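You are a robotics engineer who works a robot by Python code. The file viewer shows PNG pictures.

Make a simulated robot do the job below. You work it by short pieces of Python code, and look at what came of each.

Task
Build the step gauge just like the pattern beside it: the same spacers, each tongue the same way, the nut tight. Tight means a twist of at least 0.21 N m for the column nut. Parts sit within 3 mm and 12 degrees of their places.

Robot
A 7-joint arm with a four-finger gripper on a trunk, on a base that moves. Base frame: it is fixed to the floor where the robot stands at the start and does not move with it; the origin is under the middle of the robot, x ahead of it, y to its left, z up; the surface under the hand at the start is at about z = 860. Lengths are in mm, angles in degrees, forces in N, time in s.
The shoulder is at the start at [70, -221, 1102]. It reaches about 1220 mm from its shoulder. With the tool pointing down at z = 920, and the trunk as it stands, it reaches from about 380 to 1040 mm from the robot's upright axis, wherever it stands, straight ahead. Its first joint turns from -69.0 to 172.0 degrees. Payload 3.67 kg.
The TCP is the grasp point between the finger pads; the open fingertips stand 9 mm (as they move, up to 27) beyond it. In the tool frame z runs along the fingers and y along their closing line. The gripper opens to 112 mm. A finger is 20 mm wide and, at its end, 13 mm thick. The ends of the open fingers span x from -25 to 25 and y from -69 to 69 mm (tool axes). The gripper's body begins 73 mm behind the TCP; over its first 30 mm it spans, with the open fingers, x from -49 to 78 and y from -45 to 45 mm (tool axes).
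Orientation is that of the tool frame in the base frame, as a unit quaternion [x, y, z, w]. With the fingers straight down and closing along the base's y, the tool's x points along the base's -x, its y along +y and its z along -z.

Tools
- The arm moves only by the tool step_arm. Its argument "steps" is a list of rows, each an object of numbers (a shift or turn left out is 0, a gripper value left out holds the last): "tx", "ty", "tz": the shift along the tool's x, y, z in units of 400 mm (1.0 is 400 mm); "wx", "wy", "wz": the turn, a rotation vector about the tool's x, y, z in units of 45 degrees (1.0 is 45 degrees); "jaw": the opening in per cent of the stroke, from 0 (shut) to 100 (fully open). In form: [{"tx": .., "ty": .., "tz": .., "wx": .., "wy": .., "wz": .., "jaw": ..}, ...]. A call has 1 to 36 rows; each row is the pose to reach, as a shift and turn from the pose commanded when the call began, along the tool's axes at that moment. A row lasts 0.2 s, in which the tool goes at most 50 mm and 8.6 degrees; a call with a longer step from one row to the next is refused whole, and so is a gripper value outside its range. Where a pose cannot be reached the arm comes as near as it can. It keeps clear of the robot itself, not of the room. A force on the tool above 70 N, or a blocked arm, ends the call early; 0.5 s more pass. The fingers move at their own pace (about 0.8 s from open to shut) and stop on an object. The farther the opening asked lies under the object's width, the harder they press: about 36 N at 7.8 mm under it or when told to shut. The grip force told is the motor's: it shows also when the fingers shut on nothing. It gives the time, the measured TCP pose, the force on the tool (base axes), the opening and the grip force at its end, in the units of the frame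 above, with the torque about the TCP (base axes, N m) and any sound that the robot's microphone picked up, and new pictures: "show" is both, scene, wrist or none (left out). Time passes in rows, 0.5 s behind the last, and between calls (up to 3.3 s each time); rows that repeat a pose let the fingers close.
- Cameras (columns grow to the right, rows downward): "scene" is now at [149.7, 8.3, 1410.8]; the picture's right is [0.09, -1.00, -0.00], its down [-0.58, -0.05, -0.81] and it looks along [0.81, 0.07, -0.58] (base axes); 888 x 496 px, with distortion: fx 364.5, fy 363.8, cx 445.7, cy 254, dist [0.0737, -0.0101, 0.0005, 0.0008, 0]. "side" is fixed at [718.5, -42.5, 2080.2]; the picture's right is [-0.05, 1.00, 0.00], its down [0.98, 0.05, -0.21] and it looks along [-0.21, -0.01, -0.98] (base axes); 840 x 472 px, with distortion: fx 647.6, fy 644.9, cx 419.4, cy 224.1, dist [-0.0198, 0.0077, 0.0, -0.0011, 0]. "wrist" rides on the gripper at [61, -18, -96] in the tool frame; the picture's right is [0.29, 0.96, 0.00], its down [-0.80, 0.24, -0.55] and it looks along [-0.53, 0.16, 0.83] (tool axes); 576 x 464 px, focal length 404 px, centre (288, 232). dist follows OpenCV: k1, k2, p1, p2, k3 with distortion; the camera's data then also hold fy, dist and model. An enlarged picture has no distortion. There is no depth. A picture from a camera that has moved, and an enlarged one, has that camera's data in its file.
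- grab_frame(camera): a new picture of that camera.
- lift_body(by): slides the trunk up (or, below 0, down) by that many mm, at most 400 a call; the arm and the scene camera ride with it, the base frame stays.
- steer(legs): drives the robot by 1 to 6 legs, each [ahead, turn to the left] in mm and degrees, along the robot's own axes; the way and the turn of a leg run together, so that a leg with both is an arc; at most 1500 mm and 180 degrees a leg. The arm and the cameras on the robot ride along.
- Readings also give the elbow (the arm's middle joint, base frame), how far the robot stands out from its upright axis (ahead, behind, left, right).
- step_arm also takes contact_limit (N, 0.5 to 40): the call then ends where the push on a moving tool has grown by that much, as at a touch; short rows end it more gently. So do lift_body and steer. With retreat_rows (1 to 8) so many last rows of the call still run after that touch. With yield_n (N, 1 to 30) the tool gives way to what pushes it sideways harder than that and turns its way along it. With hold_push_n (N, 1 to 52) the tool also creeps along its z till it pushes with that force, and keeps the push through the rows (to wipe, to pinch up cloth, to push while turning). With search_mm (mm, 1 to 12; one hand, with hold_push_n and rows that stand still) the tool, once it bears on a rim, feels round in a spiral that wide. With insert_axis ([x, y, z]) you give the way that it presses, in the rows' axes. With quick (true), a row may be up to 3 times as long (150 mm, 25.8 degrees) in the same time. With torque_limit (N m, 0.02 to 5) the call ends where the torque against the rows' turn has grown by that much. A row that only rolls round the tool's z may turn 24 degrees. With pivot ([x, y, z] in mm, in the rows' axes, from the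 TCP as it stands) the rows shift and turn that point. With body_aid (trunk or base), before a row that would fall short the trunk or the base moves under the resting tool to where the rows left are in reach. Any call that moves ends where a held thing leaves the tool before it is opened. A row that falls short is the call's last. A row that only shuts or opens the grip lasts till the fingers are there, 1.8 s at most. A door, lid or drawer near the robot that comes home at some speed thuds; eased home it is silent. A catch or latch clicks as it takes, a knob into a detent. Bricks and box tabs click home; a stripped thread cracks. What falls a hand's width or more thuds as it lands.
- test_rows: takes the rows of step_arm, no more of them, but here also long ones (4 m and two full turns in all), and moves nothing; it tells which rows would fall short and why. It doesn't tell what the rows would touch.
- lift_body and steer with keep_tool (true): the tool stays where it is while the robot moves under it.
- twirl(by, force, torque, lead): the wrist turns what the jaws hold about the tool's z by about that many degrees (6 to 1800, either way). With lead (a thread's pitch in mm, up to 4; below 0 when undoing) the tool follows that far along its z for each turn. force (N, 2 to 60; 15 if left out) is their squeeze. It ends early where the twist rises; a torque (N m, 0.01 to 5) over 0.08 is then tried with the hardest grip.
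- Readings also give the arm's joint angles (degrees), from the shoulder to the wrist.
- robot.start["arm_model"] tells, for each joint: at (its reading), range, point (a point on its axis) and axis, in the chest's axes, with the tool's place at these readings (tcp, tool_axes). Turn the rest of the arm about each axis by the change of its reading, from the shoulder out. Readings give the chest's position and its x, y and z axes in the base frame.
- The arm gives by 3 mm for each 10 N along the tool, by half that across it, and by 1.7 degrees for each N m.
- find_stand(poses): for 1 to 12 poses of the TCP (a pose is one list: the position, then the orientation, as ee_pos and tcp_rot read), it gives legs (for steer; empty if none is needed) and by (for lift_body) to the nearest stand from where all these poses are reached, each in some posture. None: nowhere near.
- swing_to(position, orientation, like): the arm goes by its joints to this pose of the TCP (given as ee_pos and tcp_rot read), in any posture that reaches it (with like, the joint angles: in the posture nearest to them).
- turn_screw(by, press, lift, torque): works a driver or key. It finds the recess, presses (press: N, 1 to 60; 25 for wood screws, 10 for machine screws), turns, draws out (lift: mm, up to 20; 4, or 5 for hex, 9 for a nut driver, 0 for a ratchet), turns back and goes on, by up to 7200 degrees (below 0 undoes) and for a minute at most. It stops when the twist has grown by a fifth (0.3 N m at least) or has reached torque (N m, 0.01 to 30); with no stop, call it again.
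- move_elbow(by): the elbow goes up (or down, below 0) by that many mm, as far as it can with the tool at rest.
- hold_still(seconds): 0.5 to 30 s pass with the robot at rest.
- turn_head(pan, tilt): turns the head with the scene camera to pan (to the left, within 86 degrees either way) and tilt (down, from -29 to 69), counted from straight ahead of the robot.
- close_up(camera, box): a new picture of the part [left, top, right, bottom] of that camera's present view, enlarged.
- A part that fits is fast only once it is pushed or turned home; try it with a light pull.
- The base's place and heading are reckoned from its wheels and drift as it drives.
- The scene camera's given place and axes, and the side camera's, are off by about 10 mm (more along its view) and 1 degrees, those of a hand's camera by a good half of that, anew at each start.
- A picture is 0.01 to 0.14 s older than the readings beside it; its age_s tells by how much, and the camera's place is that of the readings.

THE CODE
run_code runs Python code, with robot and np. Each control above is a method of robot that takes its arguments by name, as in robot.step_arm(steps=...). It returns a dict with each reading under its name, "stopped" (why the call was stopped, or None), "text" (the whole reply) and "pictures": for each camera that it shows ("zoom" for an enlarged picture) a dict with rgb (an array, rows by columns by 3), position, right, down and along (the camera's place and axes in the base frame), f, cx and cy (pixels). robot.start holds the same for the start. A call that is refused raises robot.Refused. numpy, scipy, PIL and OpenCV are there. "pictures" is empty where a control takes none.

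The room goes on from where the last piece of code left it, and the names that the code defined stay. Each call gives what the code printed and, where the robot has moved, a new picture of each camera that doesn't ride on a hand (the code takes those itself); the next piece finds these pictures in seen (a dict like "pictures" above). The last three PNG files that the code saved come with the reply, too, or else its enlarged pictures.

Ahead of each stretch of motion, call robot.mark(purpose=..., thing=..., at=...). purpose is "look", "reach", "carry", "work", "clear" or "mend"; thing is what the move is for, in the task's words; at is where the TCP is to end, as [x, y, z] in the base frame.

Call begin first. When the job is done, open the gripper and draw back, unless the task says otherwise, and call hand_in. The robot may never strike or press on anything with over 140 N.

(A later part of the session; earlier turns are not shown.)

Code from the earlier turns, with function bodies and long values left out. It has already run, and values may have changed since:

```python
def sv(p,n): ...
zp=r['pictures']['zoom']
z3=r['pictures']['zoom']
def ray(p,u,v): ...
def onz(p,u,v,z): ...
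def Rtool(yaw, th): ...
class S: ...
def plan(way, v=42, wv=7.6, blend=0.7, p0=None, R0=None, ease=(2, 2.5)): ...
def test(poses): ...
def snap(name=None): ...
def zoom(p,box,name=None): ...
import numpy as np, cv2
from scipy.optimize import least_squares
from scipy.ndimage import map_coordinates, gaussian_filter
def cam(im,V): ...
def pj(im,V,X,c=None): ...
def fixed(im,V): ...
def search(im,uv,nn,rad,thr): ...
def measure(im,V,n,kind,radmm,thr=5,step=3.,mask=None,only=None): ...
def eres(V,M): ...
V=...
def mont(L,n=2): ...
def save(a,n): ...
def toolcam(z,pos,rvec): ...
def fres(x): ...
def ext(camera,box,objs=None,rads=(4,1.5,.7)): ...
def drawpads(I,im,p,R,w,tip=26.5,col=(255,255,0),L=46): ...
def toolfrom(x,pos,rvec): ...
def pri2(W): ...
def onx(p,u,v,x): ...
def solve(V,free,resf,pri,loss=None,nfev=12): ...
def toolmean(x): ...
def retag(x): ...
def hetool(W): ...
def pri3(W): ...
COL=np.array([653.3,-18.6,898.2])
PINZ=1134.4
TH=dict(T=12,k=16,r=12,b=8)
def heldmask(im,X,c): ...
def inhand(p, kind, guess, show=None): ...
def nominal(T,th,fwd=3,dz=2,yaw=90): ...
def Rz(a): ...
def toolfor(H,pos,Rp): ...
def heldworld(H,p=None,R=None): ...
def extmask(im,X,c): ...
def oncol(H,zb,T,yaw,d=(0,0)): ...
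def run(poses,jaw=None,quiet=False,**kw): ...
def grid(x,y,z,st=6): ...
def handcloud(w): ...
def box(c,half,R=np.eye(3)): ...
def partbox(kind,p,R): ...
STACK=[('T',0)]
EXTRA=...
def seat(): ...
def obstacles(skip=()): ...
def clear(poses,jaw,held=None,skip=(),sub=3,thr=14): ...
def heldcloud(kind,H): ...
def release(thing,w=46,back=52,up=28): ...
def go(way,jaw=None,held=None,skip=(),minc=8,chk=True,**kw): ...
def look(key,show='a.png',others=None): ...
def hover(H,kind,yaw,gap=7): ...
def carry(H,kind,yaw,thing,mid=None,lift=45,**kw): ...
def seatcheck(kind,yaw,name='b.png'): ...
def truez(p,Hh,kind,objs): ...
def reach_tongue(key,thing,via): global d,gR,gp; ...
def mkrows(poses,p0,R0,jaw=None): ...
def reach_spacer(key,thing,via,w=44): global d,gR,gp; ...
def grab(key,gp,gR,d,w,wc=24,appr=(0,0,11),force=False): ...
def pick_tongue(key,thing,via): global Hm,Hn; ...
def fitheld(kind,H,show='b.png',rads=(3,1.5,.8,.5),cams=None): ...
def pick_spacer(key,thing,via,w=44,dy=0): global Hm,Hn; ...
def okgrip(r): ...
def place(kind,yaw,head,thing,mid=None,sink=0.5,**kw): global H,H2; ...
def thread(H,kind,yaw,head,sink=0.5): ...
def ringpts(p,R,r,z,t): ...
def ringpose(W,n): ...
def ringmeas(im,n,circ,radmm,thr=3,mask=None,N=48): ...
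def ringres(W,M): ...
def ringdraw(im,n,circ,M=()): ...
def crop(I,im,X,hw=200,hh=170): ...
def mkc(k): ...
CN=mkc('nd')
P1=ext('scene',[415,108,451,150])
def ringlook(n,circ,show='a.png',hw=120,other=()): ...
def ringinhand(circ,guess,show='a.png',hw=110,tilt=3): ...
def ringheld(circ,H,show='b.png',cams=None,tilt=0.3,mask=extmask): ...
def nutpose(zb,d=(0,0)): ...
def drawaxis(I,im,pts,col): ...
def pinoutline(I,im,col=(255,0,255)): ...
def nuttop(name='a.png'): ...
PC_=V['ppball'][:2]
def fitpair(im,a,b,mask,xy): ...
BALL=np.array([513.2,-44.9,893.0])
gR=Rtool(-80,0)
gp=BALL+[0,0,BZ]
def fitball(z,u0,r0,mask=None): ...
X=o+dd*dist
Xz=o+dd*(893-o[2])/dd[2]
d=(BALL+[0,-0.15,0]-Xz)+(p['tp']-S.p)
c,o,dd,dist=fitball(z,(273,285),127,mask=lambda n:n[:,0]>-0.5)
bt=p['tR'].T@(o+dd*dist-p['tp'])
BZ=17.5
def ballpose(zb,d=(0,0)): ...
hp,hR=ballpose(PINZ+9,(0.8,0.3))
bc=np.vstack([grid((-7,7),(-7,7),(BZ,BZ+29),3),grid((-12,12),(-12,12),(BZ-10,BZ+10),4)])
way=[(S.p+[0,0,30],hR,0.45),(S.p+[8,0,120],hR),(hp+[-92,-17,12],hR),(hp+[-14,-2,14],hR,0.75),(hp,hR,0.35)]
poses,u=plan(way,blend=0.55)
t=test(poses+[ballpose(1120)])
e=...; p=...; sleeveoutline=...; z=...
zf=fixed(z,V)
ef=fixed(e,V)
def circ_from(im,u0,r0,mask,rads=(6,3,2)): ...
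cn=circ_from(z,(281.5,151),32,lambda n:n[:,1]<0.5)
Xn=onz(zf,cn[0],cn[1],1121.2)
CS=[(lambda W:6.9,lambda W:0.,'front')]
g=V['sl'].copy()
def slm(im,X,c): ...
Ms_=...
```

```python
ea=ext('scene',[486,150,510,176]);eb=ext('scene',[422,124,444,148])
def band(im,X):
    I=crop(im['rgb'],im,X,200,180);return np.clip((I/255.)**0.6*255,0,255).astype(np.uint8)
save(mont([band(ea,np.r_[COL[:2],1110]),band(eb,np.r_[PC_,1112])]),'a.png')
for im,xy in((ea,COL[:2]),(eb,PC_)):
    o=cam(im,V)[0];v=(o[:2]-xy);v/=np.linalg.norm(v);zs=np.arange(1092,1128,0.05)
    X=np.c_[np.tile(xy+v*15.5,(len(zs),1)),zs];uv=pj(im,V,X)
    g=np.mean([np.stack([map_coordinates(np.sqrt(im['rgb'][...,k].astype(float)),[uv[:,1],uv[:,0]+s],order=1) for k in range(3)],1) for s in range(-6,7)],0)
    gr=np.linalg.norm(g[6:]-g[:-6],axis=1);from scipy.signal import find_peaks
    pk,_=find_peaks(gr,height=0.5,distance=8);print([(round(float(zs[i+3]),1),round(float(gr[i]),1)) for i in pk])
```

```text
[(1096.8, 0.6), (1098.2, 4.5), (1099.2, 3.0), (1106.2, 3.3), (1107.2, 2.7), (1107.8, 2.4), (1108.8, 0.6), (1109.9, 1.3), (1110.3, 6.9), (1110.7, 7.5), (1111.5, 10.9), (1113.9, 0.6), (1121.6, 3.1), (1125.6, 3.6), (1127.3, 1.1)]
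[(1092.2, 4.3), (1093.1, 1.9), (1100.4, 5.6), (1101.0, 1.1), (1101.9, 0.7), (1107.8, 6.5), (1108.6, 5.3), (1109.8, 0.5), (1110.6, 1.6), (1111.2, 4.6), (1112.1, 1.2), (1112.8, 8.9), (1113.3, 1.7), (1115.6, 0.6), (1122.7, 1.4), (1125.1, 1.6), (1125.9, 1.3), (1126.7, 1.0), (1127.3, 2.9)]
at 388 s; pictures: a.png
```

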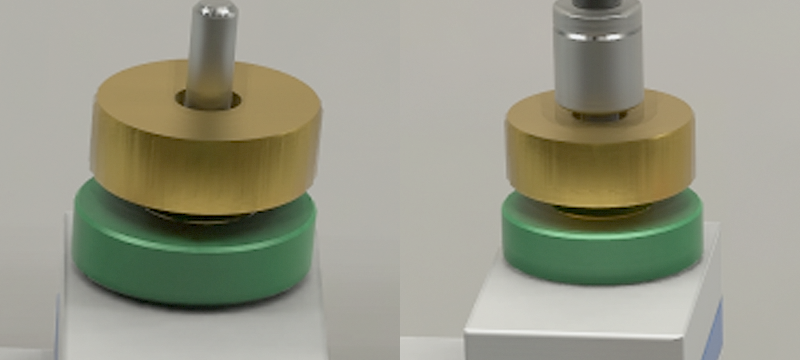

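```python
ea=ext('scene',[484,156,510,184]);eb=ext('scene',[420,130,444,156])
for im,xy in((ea,COL[:2]),(eb,PC_)):
    zs=np.arange(1080,1106,0.05);uv=pj(im,V,np.c_[np.full(len(zs),xy[0]-37),np.full(len(zs),xy[1]),zs])
    g=np.mean([np.stack([map_coordinates(np.sqrt(im['rgb'][...,k].astype(float)),[uv[:,1],uv[:,0]+s],order=1) for k in range(3)],1) for s in range(-6,7)],0)
    gr=np.linalg.norm(g[6:]-g[:-6],axis=1);pk,_=find_peaks(gr,height=0.4,distance=8);print([(round(float(zs[i+3]),1),round(float(gr[i]),1)) for i in pk])
save(mont([band(ea,np.r_[COL[:2]-[15,0],1098]),band(eb,np.r_[PC_-[15,0],1100])]),'a.png')
```

```text
[(1083.2, 0.6), (1084.1, 1.2), (1085.9, 2.3), (1086.7, 0.6), (1097.5, 4.2), (1098.3, 2.4)]
[(1085.4, 0.4), (1086.0, 1.7), (1087.0, 0.9), (1087.5, 5.1), (1088.2, 3.4), (1089.0, 2.4), (1099.9, 4.1), (1100.5, 2.4)]
at 388 s; pictures: a.png
```

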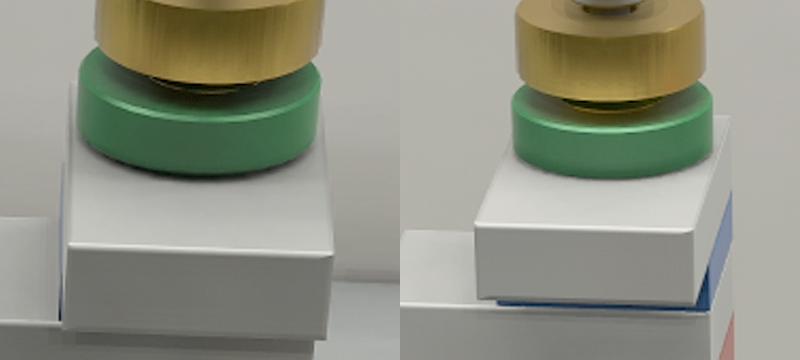

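```python
SEQ=[('T',0),('k',0),('T',180),('b',0),('T',-90),('r',0),('T',0),('b',0),('T',-90),('k',0),('T',180),('r',0),('T',0),('r',0),('T',180),('b',0),('T',-90)]
print(SEQ==STACK)
pa_=ext('scene',[405,185,465,235]);ps_=ext('side',[470,392,575,470]);V['pb']=np.r_[PC_,898.2,0,0,0]
for rad in(4,2,1,.6):
    Mp=[m for m in[measure(im,V,'pb','base',rad,4,step=5) for im in(pa_,ps_,zp,z3)] if m]
    solve(V,['pb'],lambda W:eres(W,Mp),lambda W:np.r_[W['pb'][3:5]/.05,(W['pb'][2]-898.2)/.05],loss=1.)
print('pattern base',V['pb'],np.median(np.abs(eres(V,Mp))))
for nm,xy,boxes in(('ours',COL[:2],[[470,140,525,200],[465,190,520,250]]),('pattern',V['pb'][:2],[[410,120,455,168],[410,163,457,212]])):
    out=[]
    for b in boxes:
        im=ext('scene',b);h=im['rgb'].shape[0]
        for dy,dx in((-28,-17),(28,-17),(0,-37)):
            zs=np.arange(890,1104,0.05);uv=pj(im,V,np.c_[np.full(len(zs),xy[0]+dx),np.full(len(zs),xy[1]+dy),zs]);ok=(uv[:,1]>3)&(uv[:,1]<h-4)
            g=np.mean([np.stack([map_coordinates(np.sqrt(im['rgb'][...,k].astype(float)),[uv[:,1],uv[:,0]+s],order=1,mode='nearest') for k in range(3)],1) for s in range(-6,7)],0)
            gr=np.linalg.norm(g[14:]-g[:-14],axis=1)*ok[7:-7]
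            zt=898.2
            for i,(k,yw) in enumerate(SEQ):
                zt+=TH[k]
                if k=='T' and yw=={-28:0,28:180,0:-90}[dy]:
                    s=np.abs(zs[7:-7]-zt)<3.5
                    if ok[7:-7][s].all(): j=np.argmax(gr*s);out.append((i+1,round(float(zs[j+7]-zt),1)))
    print(nm,sorted(out))
for n_,xy in(('NP',V['pb'][:2]),):
    V['NP'][:2]=xy;V['WP'][:2]=xy;fitpair(P1,'NP','WP',None,xy)
```

```text
True
pattern base [823.67 141.43 898.11   0.03  -0.05   0.01] 0.5942860754605995
ours [(1, -0.7), (3, -0.2), (5, -0.5), (7, -0.5), (9, -0.7), (11, -0.5), (13, -0.5), (13, -0.4), (15, -0.6), (17, -0.6)]
pattern [(1, -0.1), (3, 0.1), (5, 0.2), (7, 0.5), (9, 0.6), (11, 0.8), (13, 1.3), (15, 1.5), (17, 1.6)]
[ 823.67  141.65 1122.45    0.05   -0.11] [ 823.67  141.48 1107.9    -0.04   -0.01] nut top over washer top 14.55124622047424
at 388 s; pictures: 585_zoom.png, 586_zoom.png, 587_zoom.png
```

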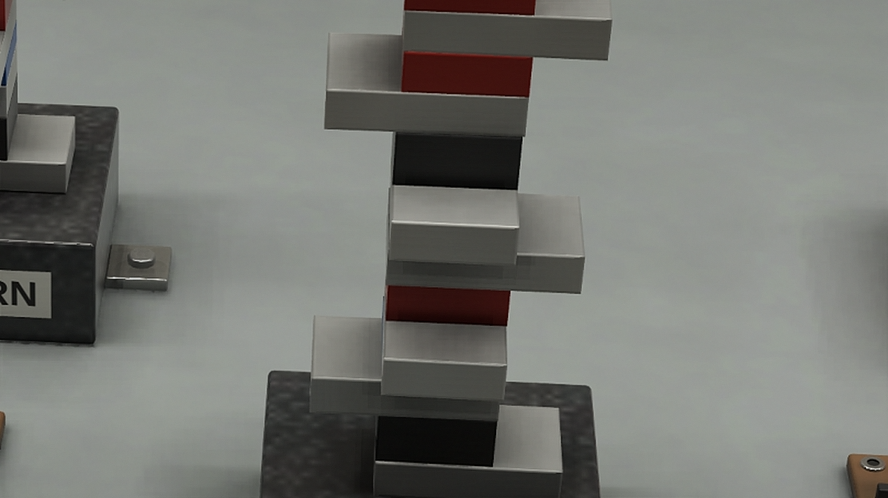

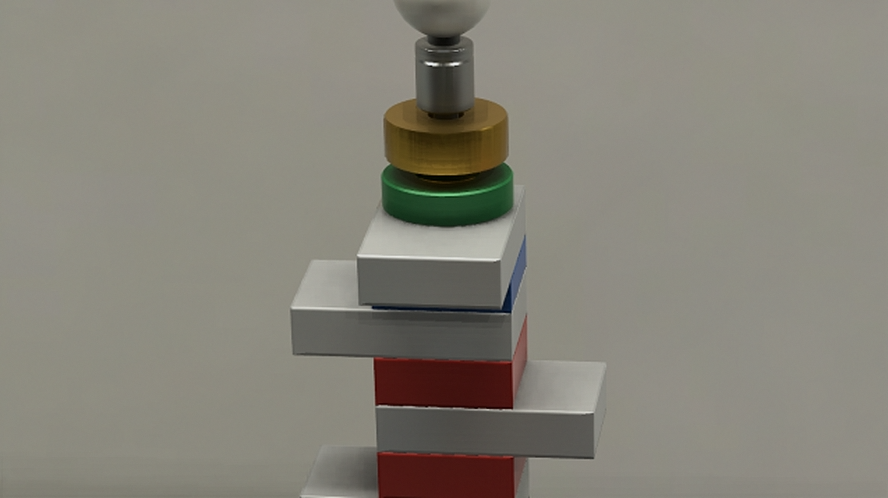

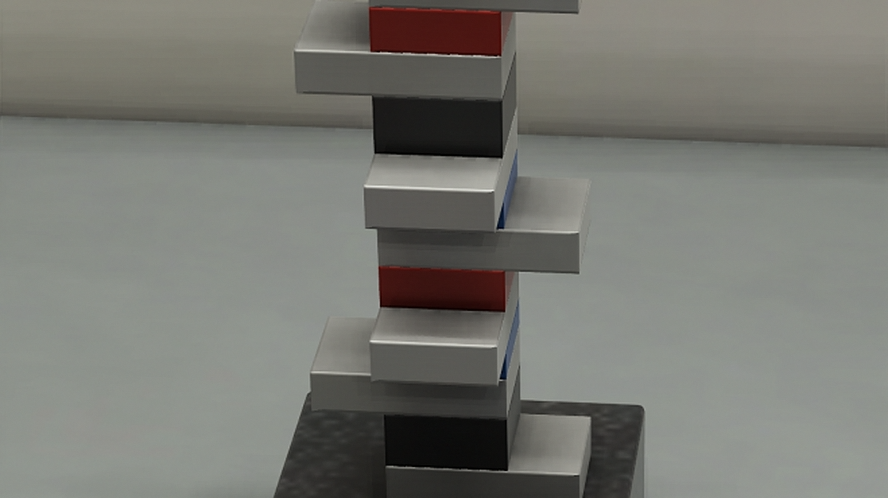

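```python
FOOT=47.2
b0=S.p+[1.3,-2.1,0]
def bp(zf): return np.array([b0[0],b0[1],zf+FOOT]),Rtool(-80,0)
r=run([((S.p+b0)/2-[0,0,2.5],Rtool(-80,0)),bp(1137.5),bp(1136.3)])
p=snap();retag(p);z=zoom(p,[215,85,375,245]);retag(p);e=ext('scene',[484,136,516,170]);sv(e,'b.png');sv(z,'a.png')
```

```text
t=389.0 ee=[ 654.9  -19.2 1183.2] F=[-0.3 -0.3  0.4] M=[ 0.05  0.02 -0.01] w=22.9 gf=32.5 q=[126  10  56  59 133  89 117] stop=None | ee-cmd [-0.5  1.2 -0.3] 0.13 deg {}
at 389 s; pictures: scene, side, b.png, a.png
```

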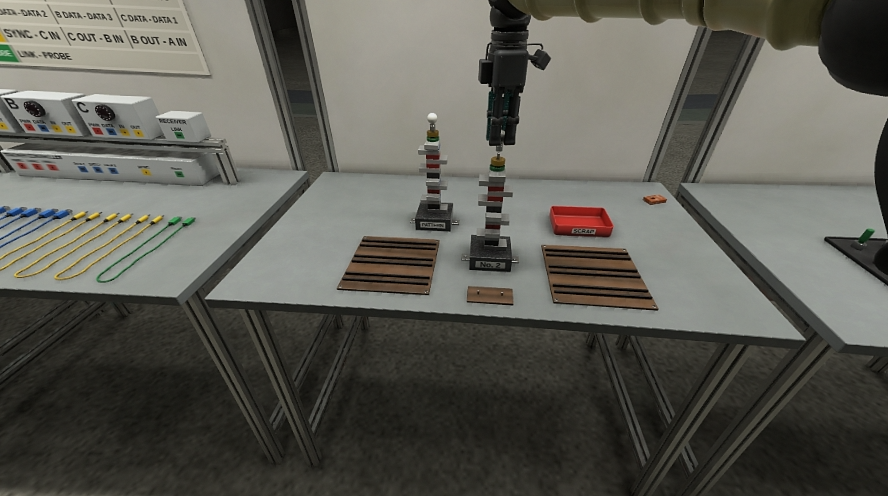

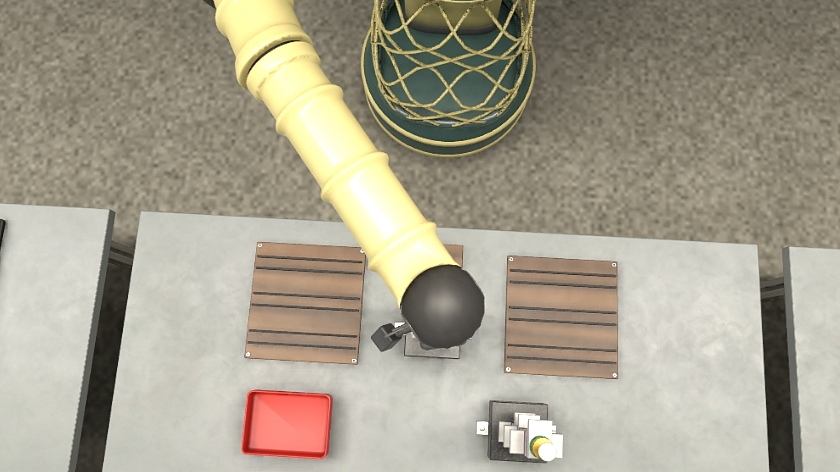

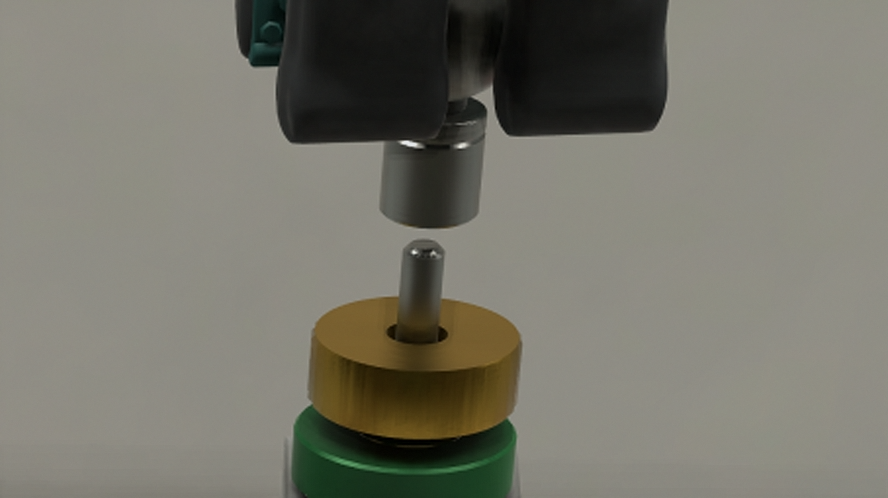

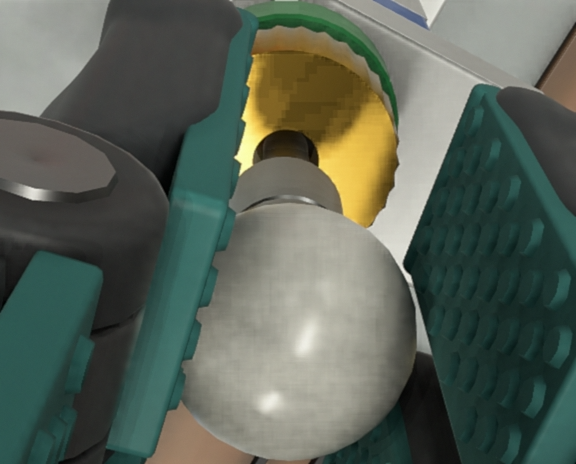

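```python
ef=fixed(e,V);print('foot',onx(ef,429,228.5,653.3-6.9),'tip',onx(ef,423.5,245,653.3),'nut',onx(ef,417,334,653.3))
b0=b0+[0,0.3,0]
r=run([bp(z_) for z_ in(1134,1131,1128,1125,1122)],contact_limit=6)
print(S.p[2]-FOOT)
e=ext('scene',[484,136,516,170]);sv(e,'b.png')
```

```text
foot [ 646.4   -19.06 1139.1 ] tip [ 653.3   -18.82 1134.18] nut [ 653.3   -18.94 1121.09]
t=390.4 ee=[ 654.7  -19.9 1179.3] F=[-0.8 -0.5  0.9] M=[-0.01  0.06  0.02] w=22.9 gf=32.4 q=[126  10  56  59 133  89 117] stop=stopped in row 4: the force on the tool changed by as much as was asked; the commanded pose now lies on the row's line, as far along as the tool got | ee-cmd [-0.7  0.2  4.1] 0.13 deg {}
1128.0
at 390 s; pictures: scene, side, b.png
```

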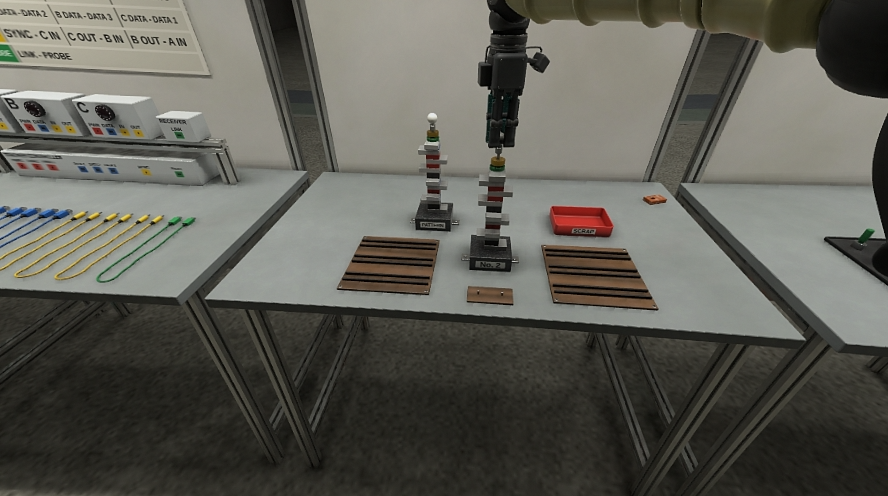

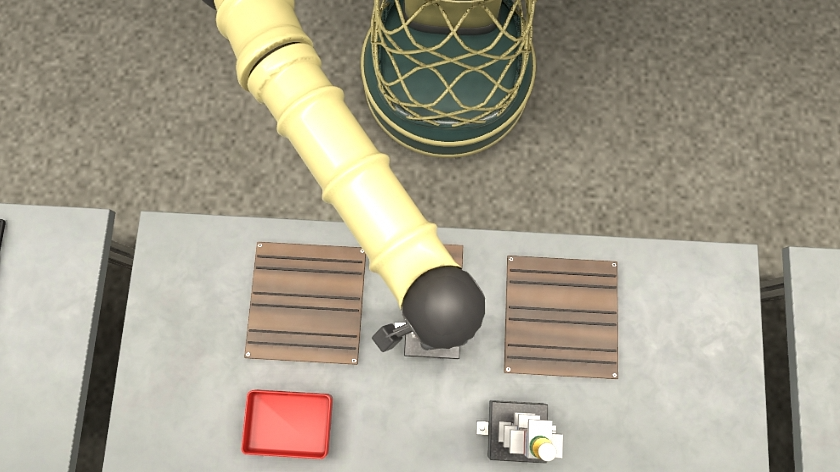

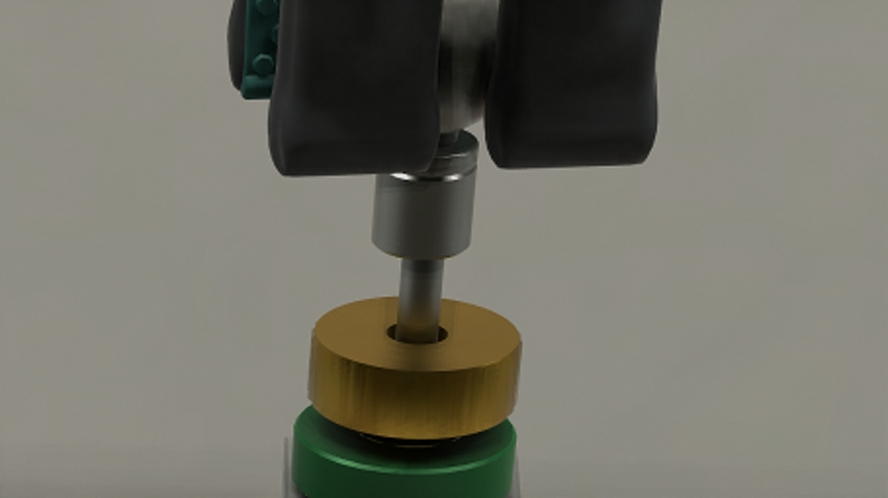

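```python
S.p=np.array([b0[0],b0[1],1179.0])
p=snap();retag(p);z=zoom(p,[245,95,345,175]);retag(p);zf=fixed(z,V);ef=fixed(e,V)
print('foot',onx(ef,421,259.5,653.3-6.9),onx(ef,421.5,243,653.3))
I=z['rgb'].copy();save(I,'a.png')
V['N2']=np.r_[COL[:2],1121.2,0,0]
def nm(im,X,c):
    u=pj(im,V,X,c);return (u[:,0]>235)&(u[:,1]<300)
for rad in(2.5,1.5,.8,.5):
    Mp=ringmeas(z,'N2',CN[:1],rad,3,mask=nm,N=96)+ringmeas(z,'N2',[(CN[1][0],CN[1][1],'front')],rad,3,N=96)
    solve(V,['N2'],lambda W:ringres(W,Mp),lambda W:np.r_[W['N2'][3:]/.05,(W['N2'][2]-1121.2)/.05],loss=1.0,nfev=5)
print('nut as seen',V['N2'],'tp',p['tp'],'sleeve',p['tp']+p['tR']@[-0.7,-0.24,44.1])
I=ringdraw(z,'N2',CN[:2],Mp);sleeveoutline(I,z,p['tp']+p['tR']@bt);save(I,'b.png')
```

```text
foot [ 646.4   -18.35 1134.66] [ 653.3   -18.57 1134.52]
nut as seen [ 654.23  -19.09 1121.2    -0.      0.  ] tp [ 655.25  -19.72 1179.15] sleeve [ 655.34  -19.01 1135.04]
at 390 s; pictures: a.png, b.png
```

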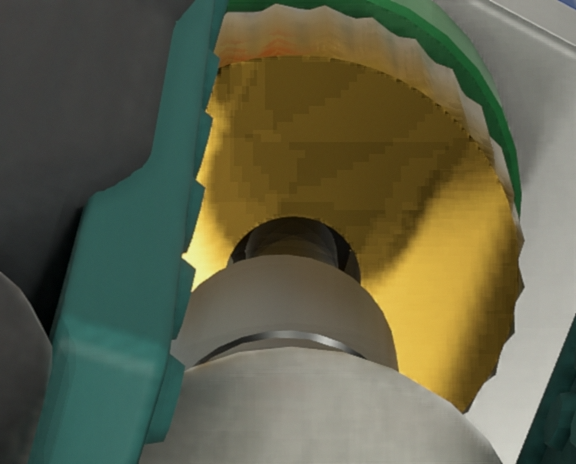

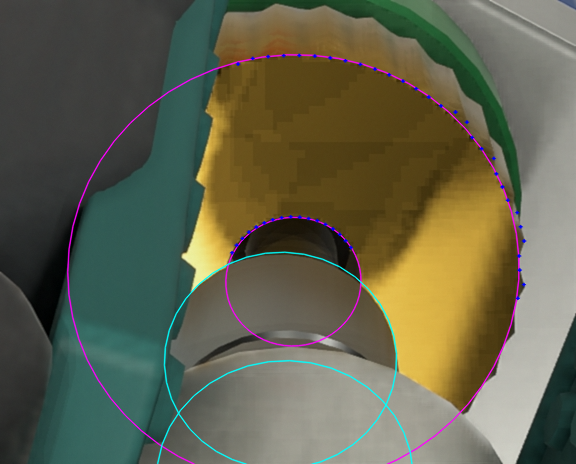

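```python
b0=b0+[-1.1,-0.2,0];zc=S.p[2]
def bz(dz): return np.array([b0[0],b0[1],zc+dz]),Rtool(-80,0)
r=run([bz(0.8),bz(0.0),bz(-2),bz(-4),bz(-6),bz(-8),bz(-10),bz(-12)],contact_limit=10)
e=ext('scene',[484,136,516,170]);sv(e,'b.png');print(r['text'][-400:])
```

```text
t=392.4 ee=[ 653.6  -20.9 1172.4] F=[3.4 0.  4.1] M=[-0.02  0.01  0.04] w=22.9 gf=31.8 q=[126  11  56  61 133  88 118] stop=None | ee-cmd [-0.7 -0.6  5.4] 0.13 deg {'heard': 'snap'}
132.7, 88.0, 117.6]
elbow: [255.2, -292.9, 1386.7]
joints allow a turn about the tool's z of: [70.0, -290.0]
trunk travel left (down, up): [-548.0, 292.0]
robot x, y, heading: [-240.4, -0.7, -0.3]
stands out: [952.0, 280.0, 300.0, 390.0]
chest position: [-242.8, 1.0, 1101.5]
chest axes: [[1.0, -0.0042, -0.0003], [0.0042, 1.0, 0.0001], [0.0003, -0.0001, 1.0]]
head pan, tilt: [5.1, 35.7]
heard: snap
at 392 s; pictures: scene, side, b.png
```

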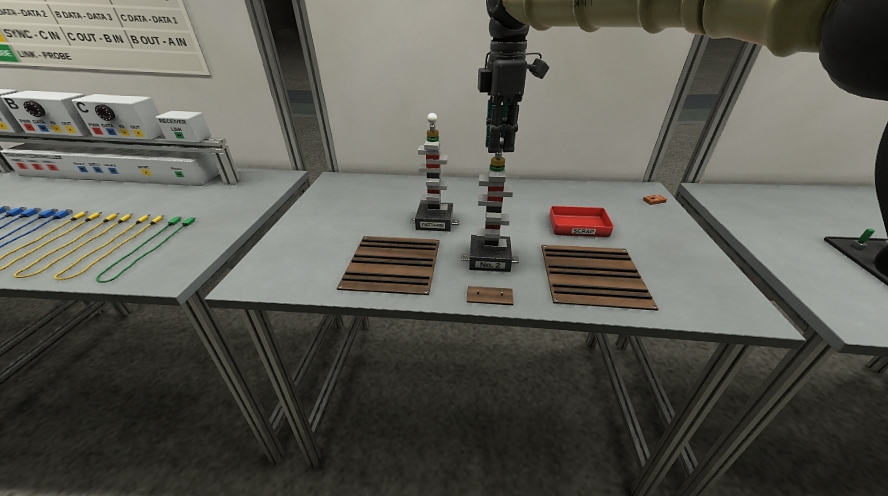

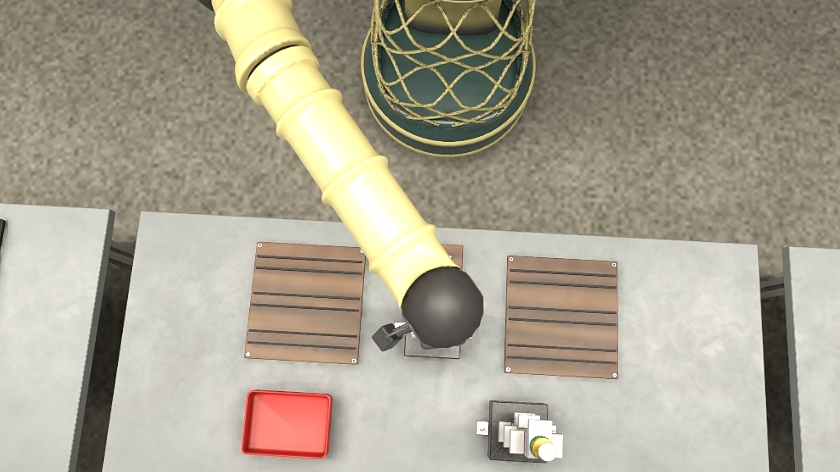

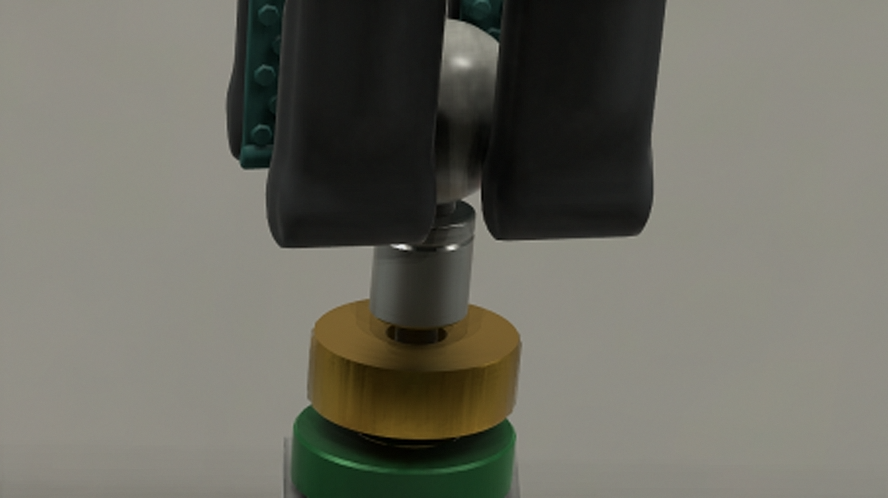

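```python
ef=fixed(e,V);print('foot',onx(ef,419,329.5,653.3-6.9))
robot.mark(purpose='work',thing='ball',at=[float(x) for x in S.p+[0,0,2]])
q=S.p.copy()
r=run([(q+[0.4,0,1.2],S.R.copy()),(q+[0.4,0,2.3],S.R.copy())]+[(q+[0.4,0,2.3],S.R.copy())]*2)
e=ext('scene',[484,136,516,170]);sv(e,'b.png');print(r.get('mean force'))
```

```text
foot [ 646.4   -18.6  1124.47]
t=393.3 ee=[ 653.6  -20.9 1172.4] F=[0.2 0.3 0.9] M=[ 0.    0.05 -0.01] w=22.9 gf=32.5 q=[126  11  56  60 133  88 118] stop=None | ee-cmd [-1.1 -0.6  3.1] 0.13 deg {'mean force': [-0.79, 0.5, 0.97]}
[-0.79, 0.5, 0.97]
at 393 s; pictures: scene, side, b.png
```

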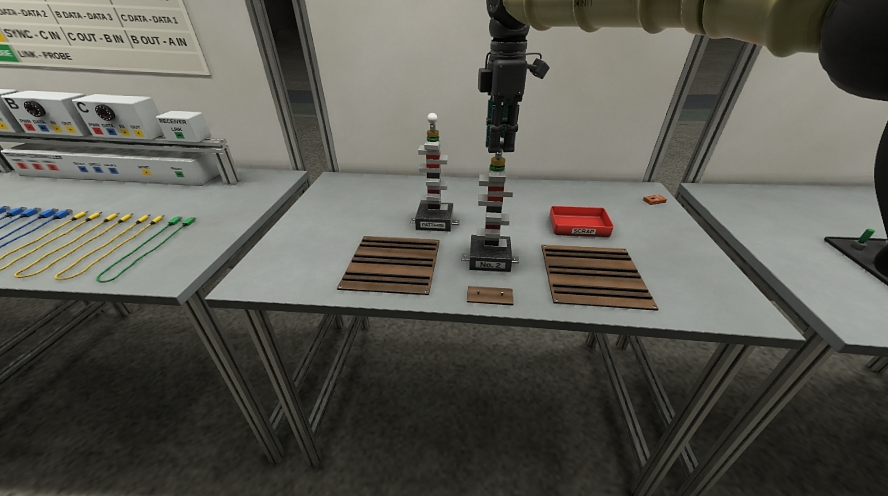

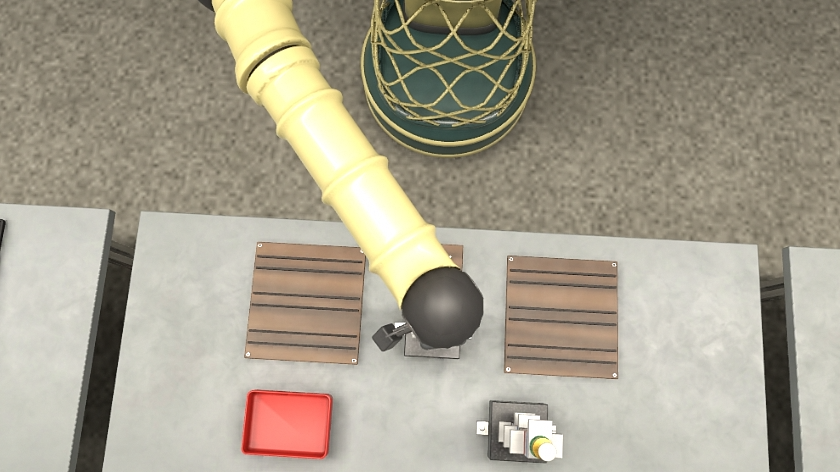

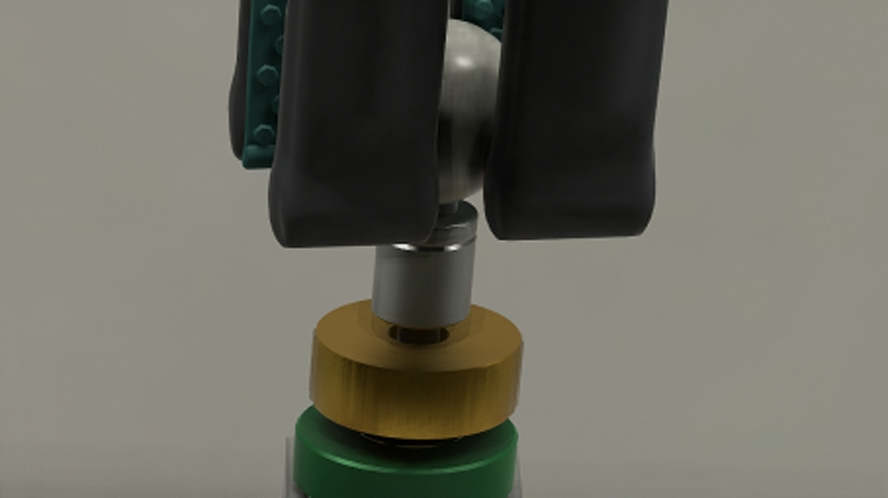

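```python
q=S.p.copy()
r=run([(q+[0,0,1.5],S.R.copy())]+[(q+[0,0,3.0],S.R.copy())]*3)
e=ext('scene',[484,136,516,170]);sv(e,'b.png')
```

```text
t=394.2 ee=[ 653.7  -20.9 1172.4] F=[-3.   1.1 -5.8] M=[ 0.03  0.02 -0.01] w=22.0 gf=31.9 q=[126  11  56  60 133  88 118] stop=None | ee-cmd [-1.  -0.6  0.1] 0.26 deg {'mean force': [-1.93, 0.96, -6.01]}
at 394 s; pictures: scene, side, b.png
```

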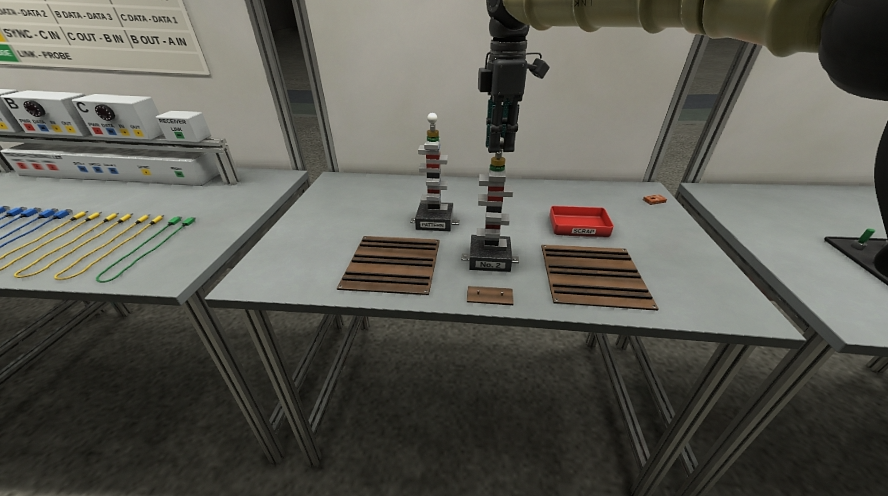

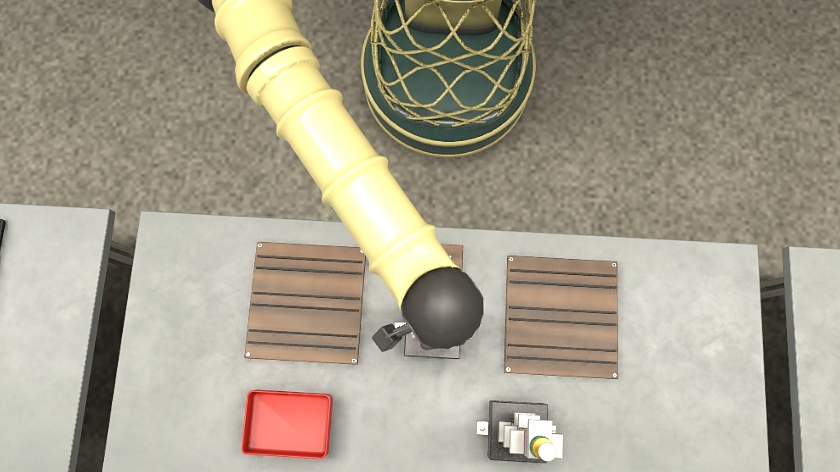

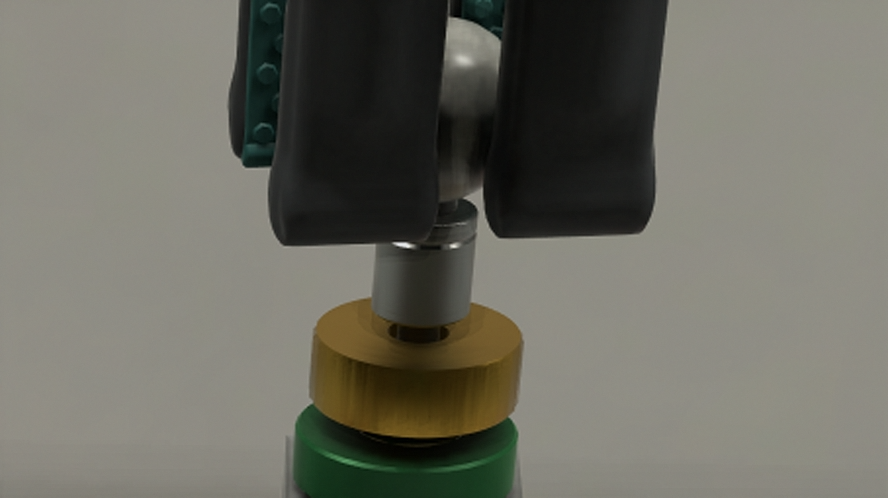

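```python
EXTRA['ballS']=box([COL[0],COL[1],1145],[12.5,12.5,21])
q=S.p.copy();end=np.array([520,-210,1270.])
robot.mark(purpose='clear',thing='ball',at=[float(x) for x in end])
poses,u=plan([(q+[0,0,62],S.R,0.7),(end,S.R)],blend=0.55,ease=(1.5,2.5))
poses=[(q.copy(),S.R.copy())]+poses;jw=[50,50,50]+list(np.linspace(55,112,len(poses)-3))
c=clear(poses,jw);t=test(poses);print(c,t)
if t.startswith('every') and all(min(x for i,x in v.items() if i>1)>7 for v in c.values() if len(v)>1):
    r=run(poses,jw)
    a=ext('scene',[395,105,540,280]);sv(a,'a.png');b=ext('side',[390,285,490,365]);sv(b,'b.png')
    save(mont([crop(im['rgb'],im,X,220,230) for im,X in((ext('scene',[410,108,455,160]),np.r_[PC_,1115]),(ext('scene',[475,132,525,192]),np.r_[COL[:2],1115]))]),'c.png')
```

```text
{'ballS': {1: 0.5, 2: 9.5, 3: 9.7}} every row is in reach
t=398.1 ee=[ 519.2 -210.5 1271.6] F=[ 0.5 -0.5 -0.1] M=[-0.01  0.02 -0.04] w=112.0 gf=0.2 q=[142  33  53  83 131  93 117] stop=None | ee-cmd [-0.8 -0.5  1.6] 0.27 deg {}
at 398 s; pictures: scene, side, a.png, b.png, c.png
```

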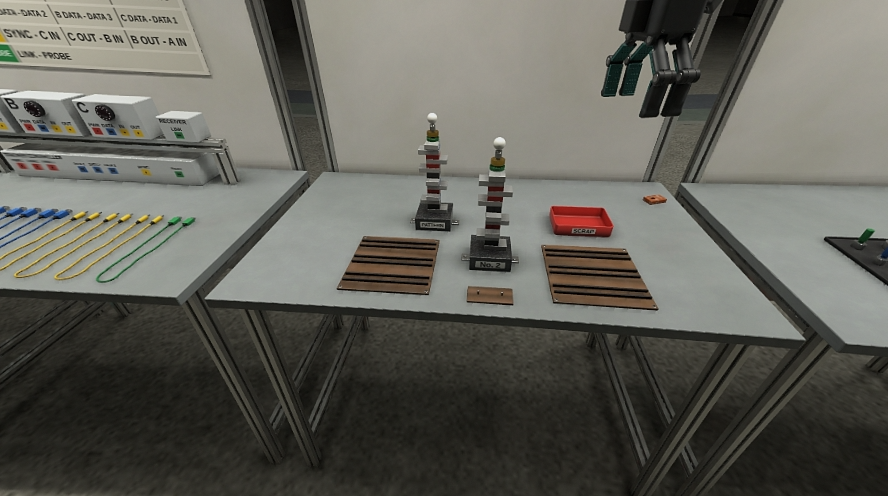

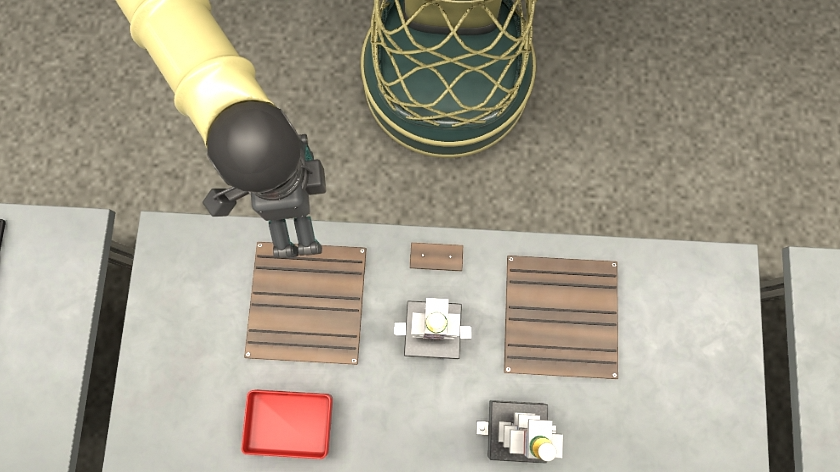

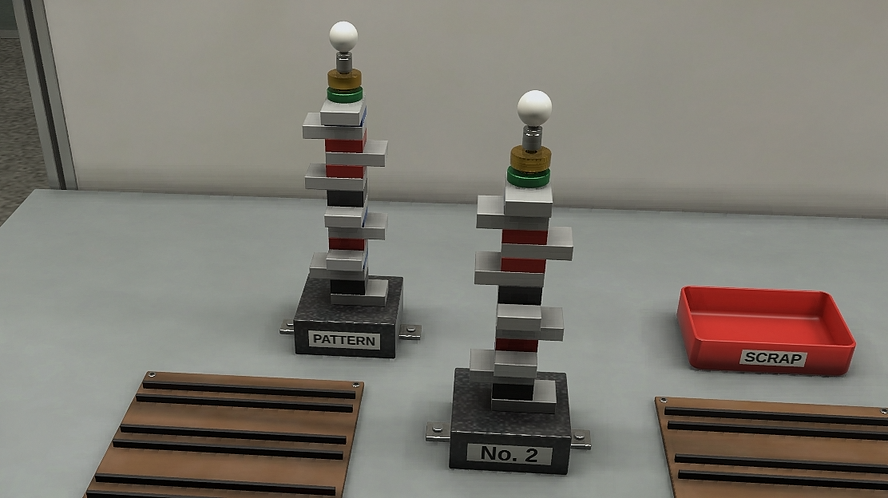

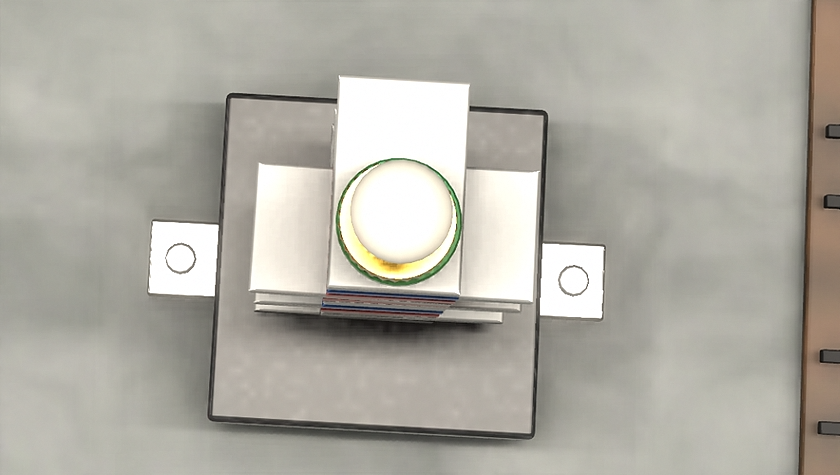

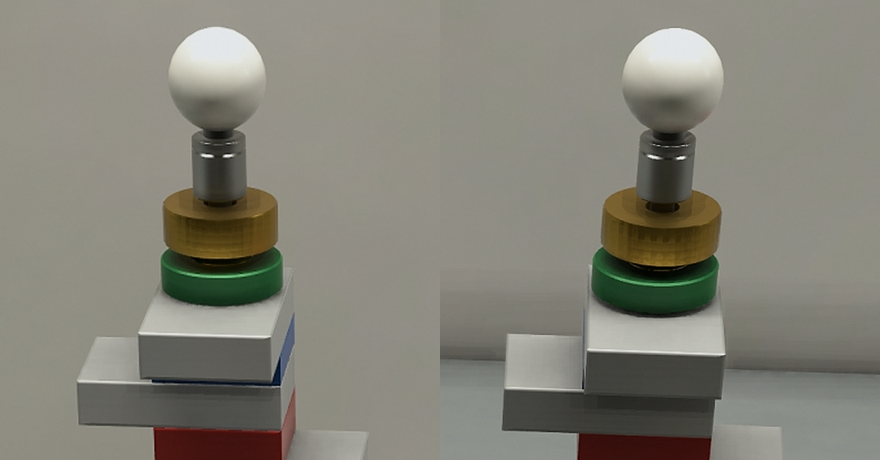

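Request:
hand_in()

```text
Handed in.
```

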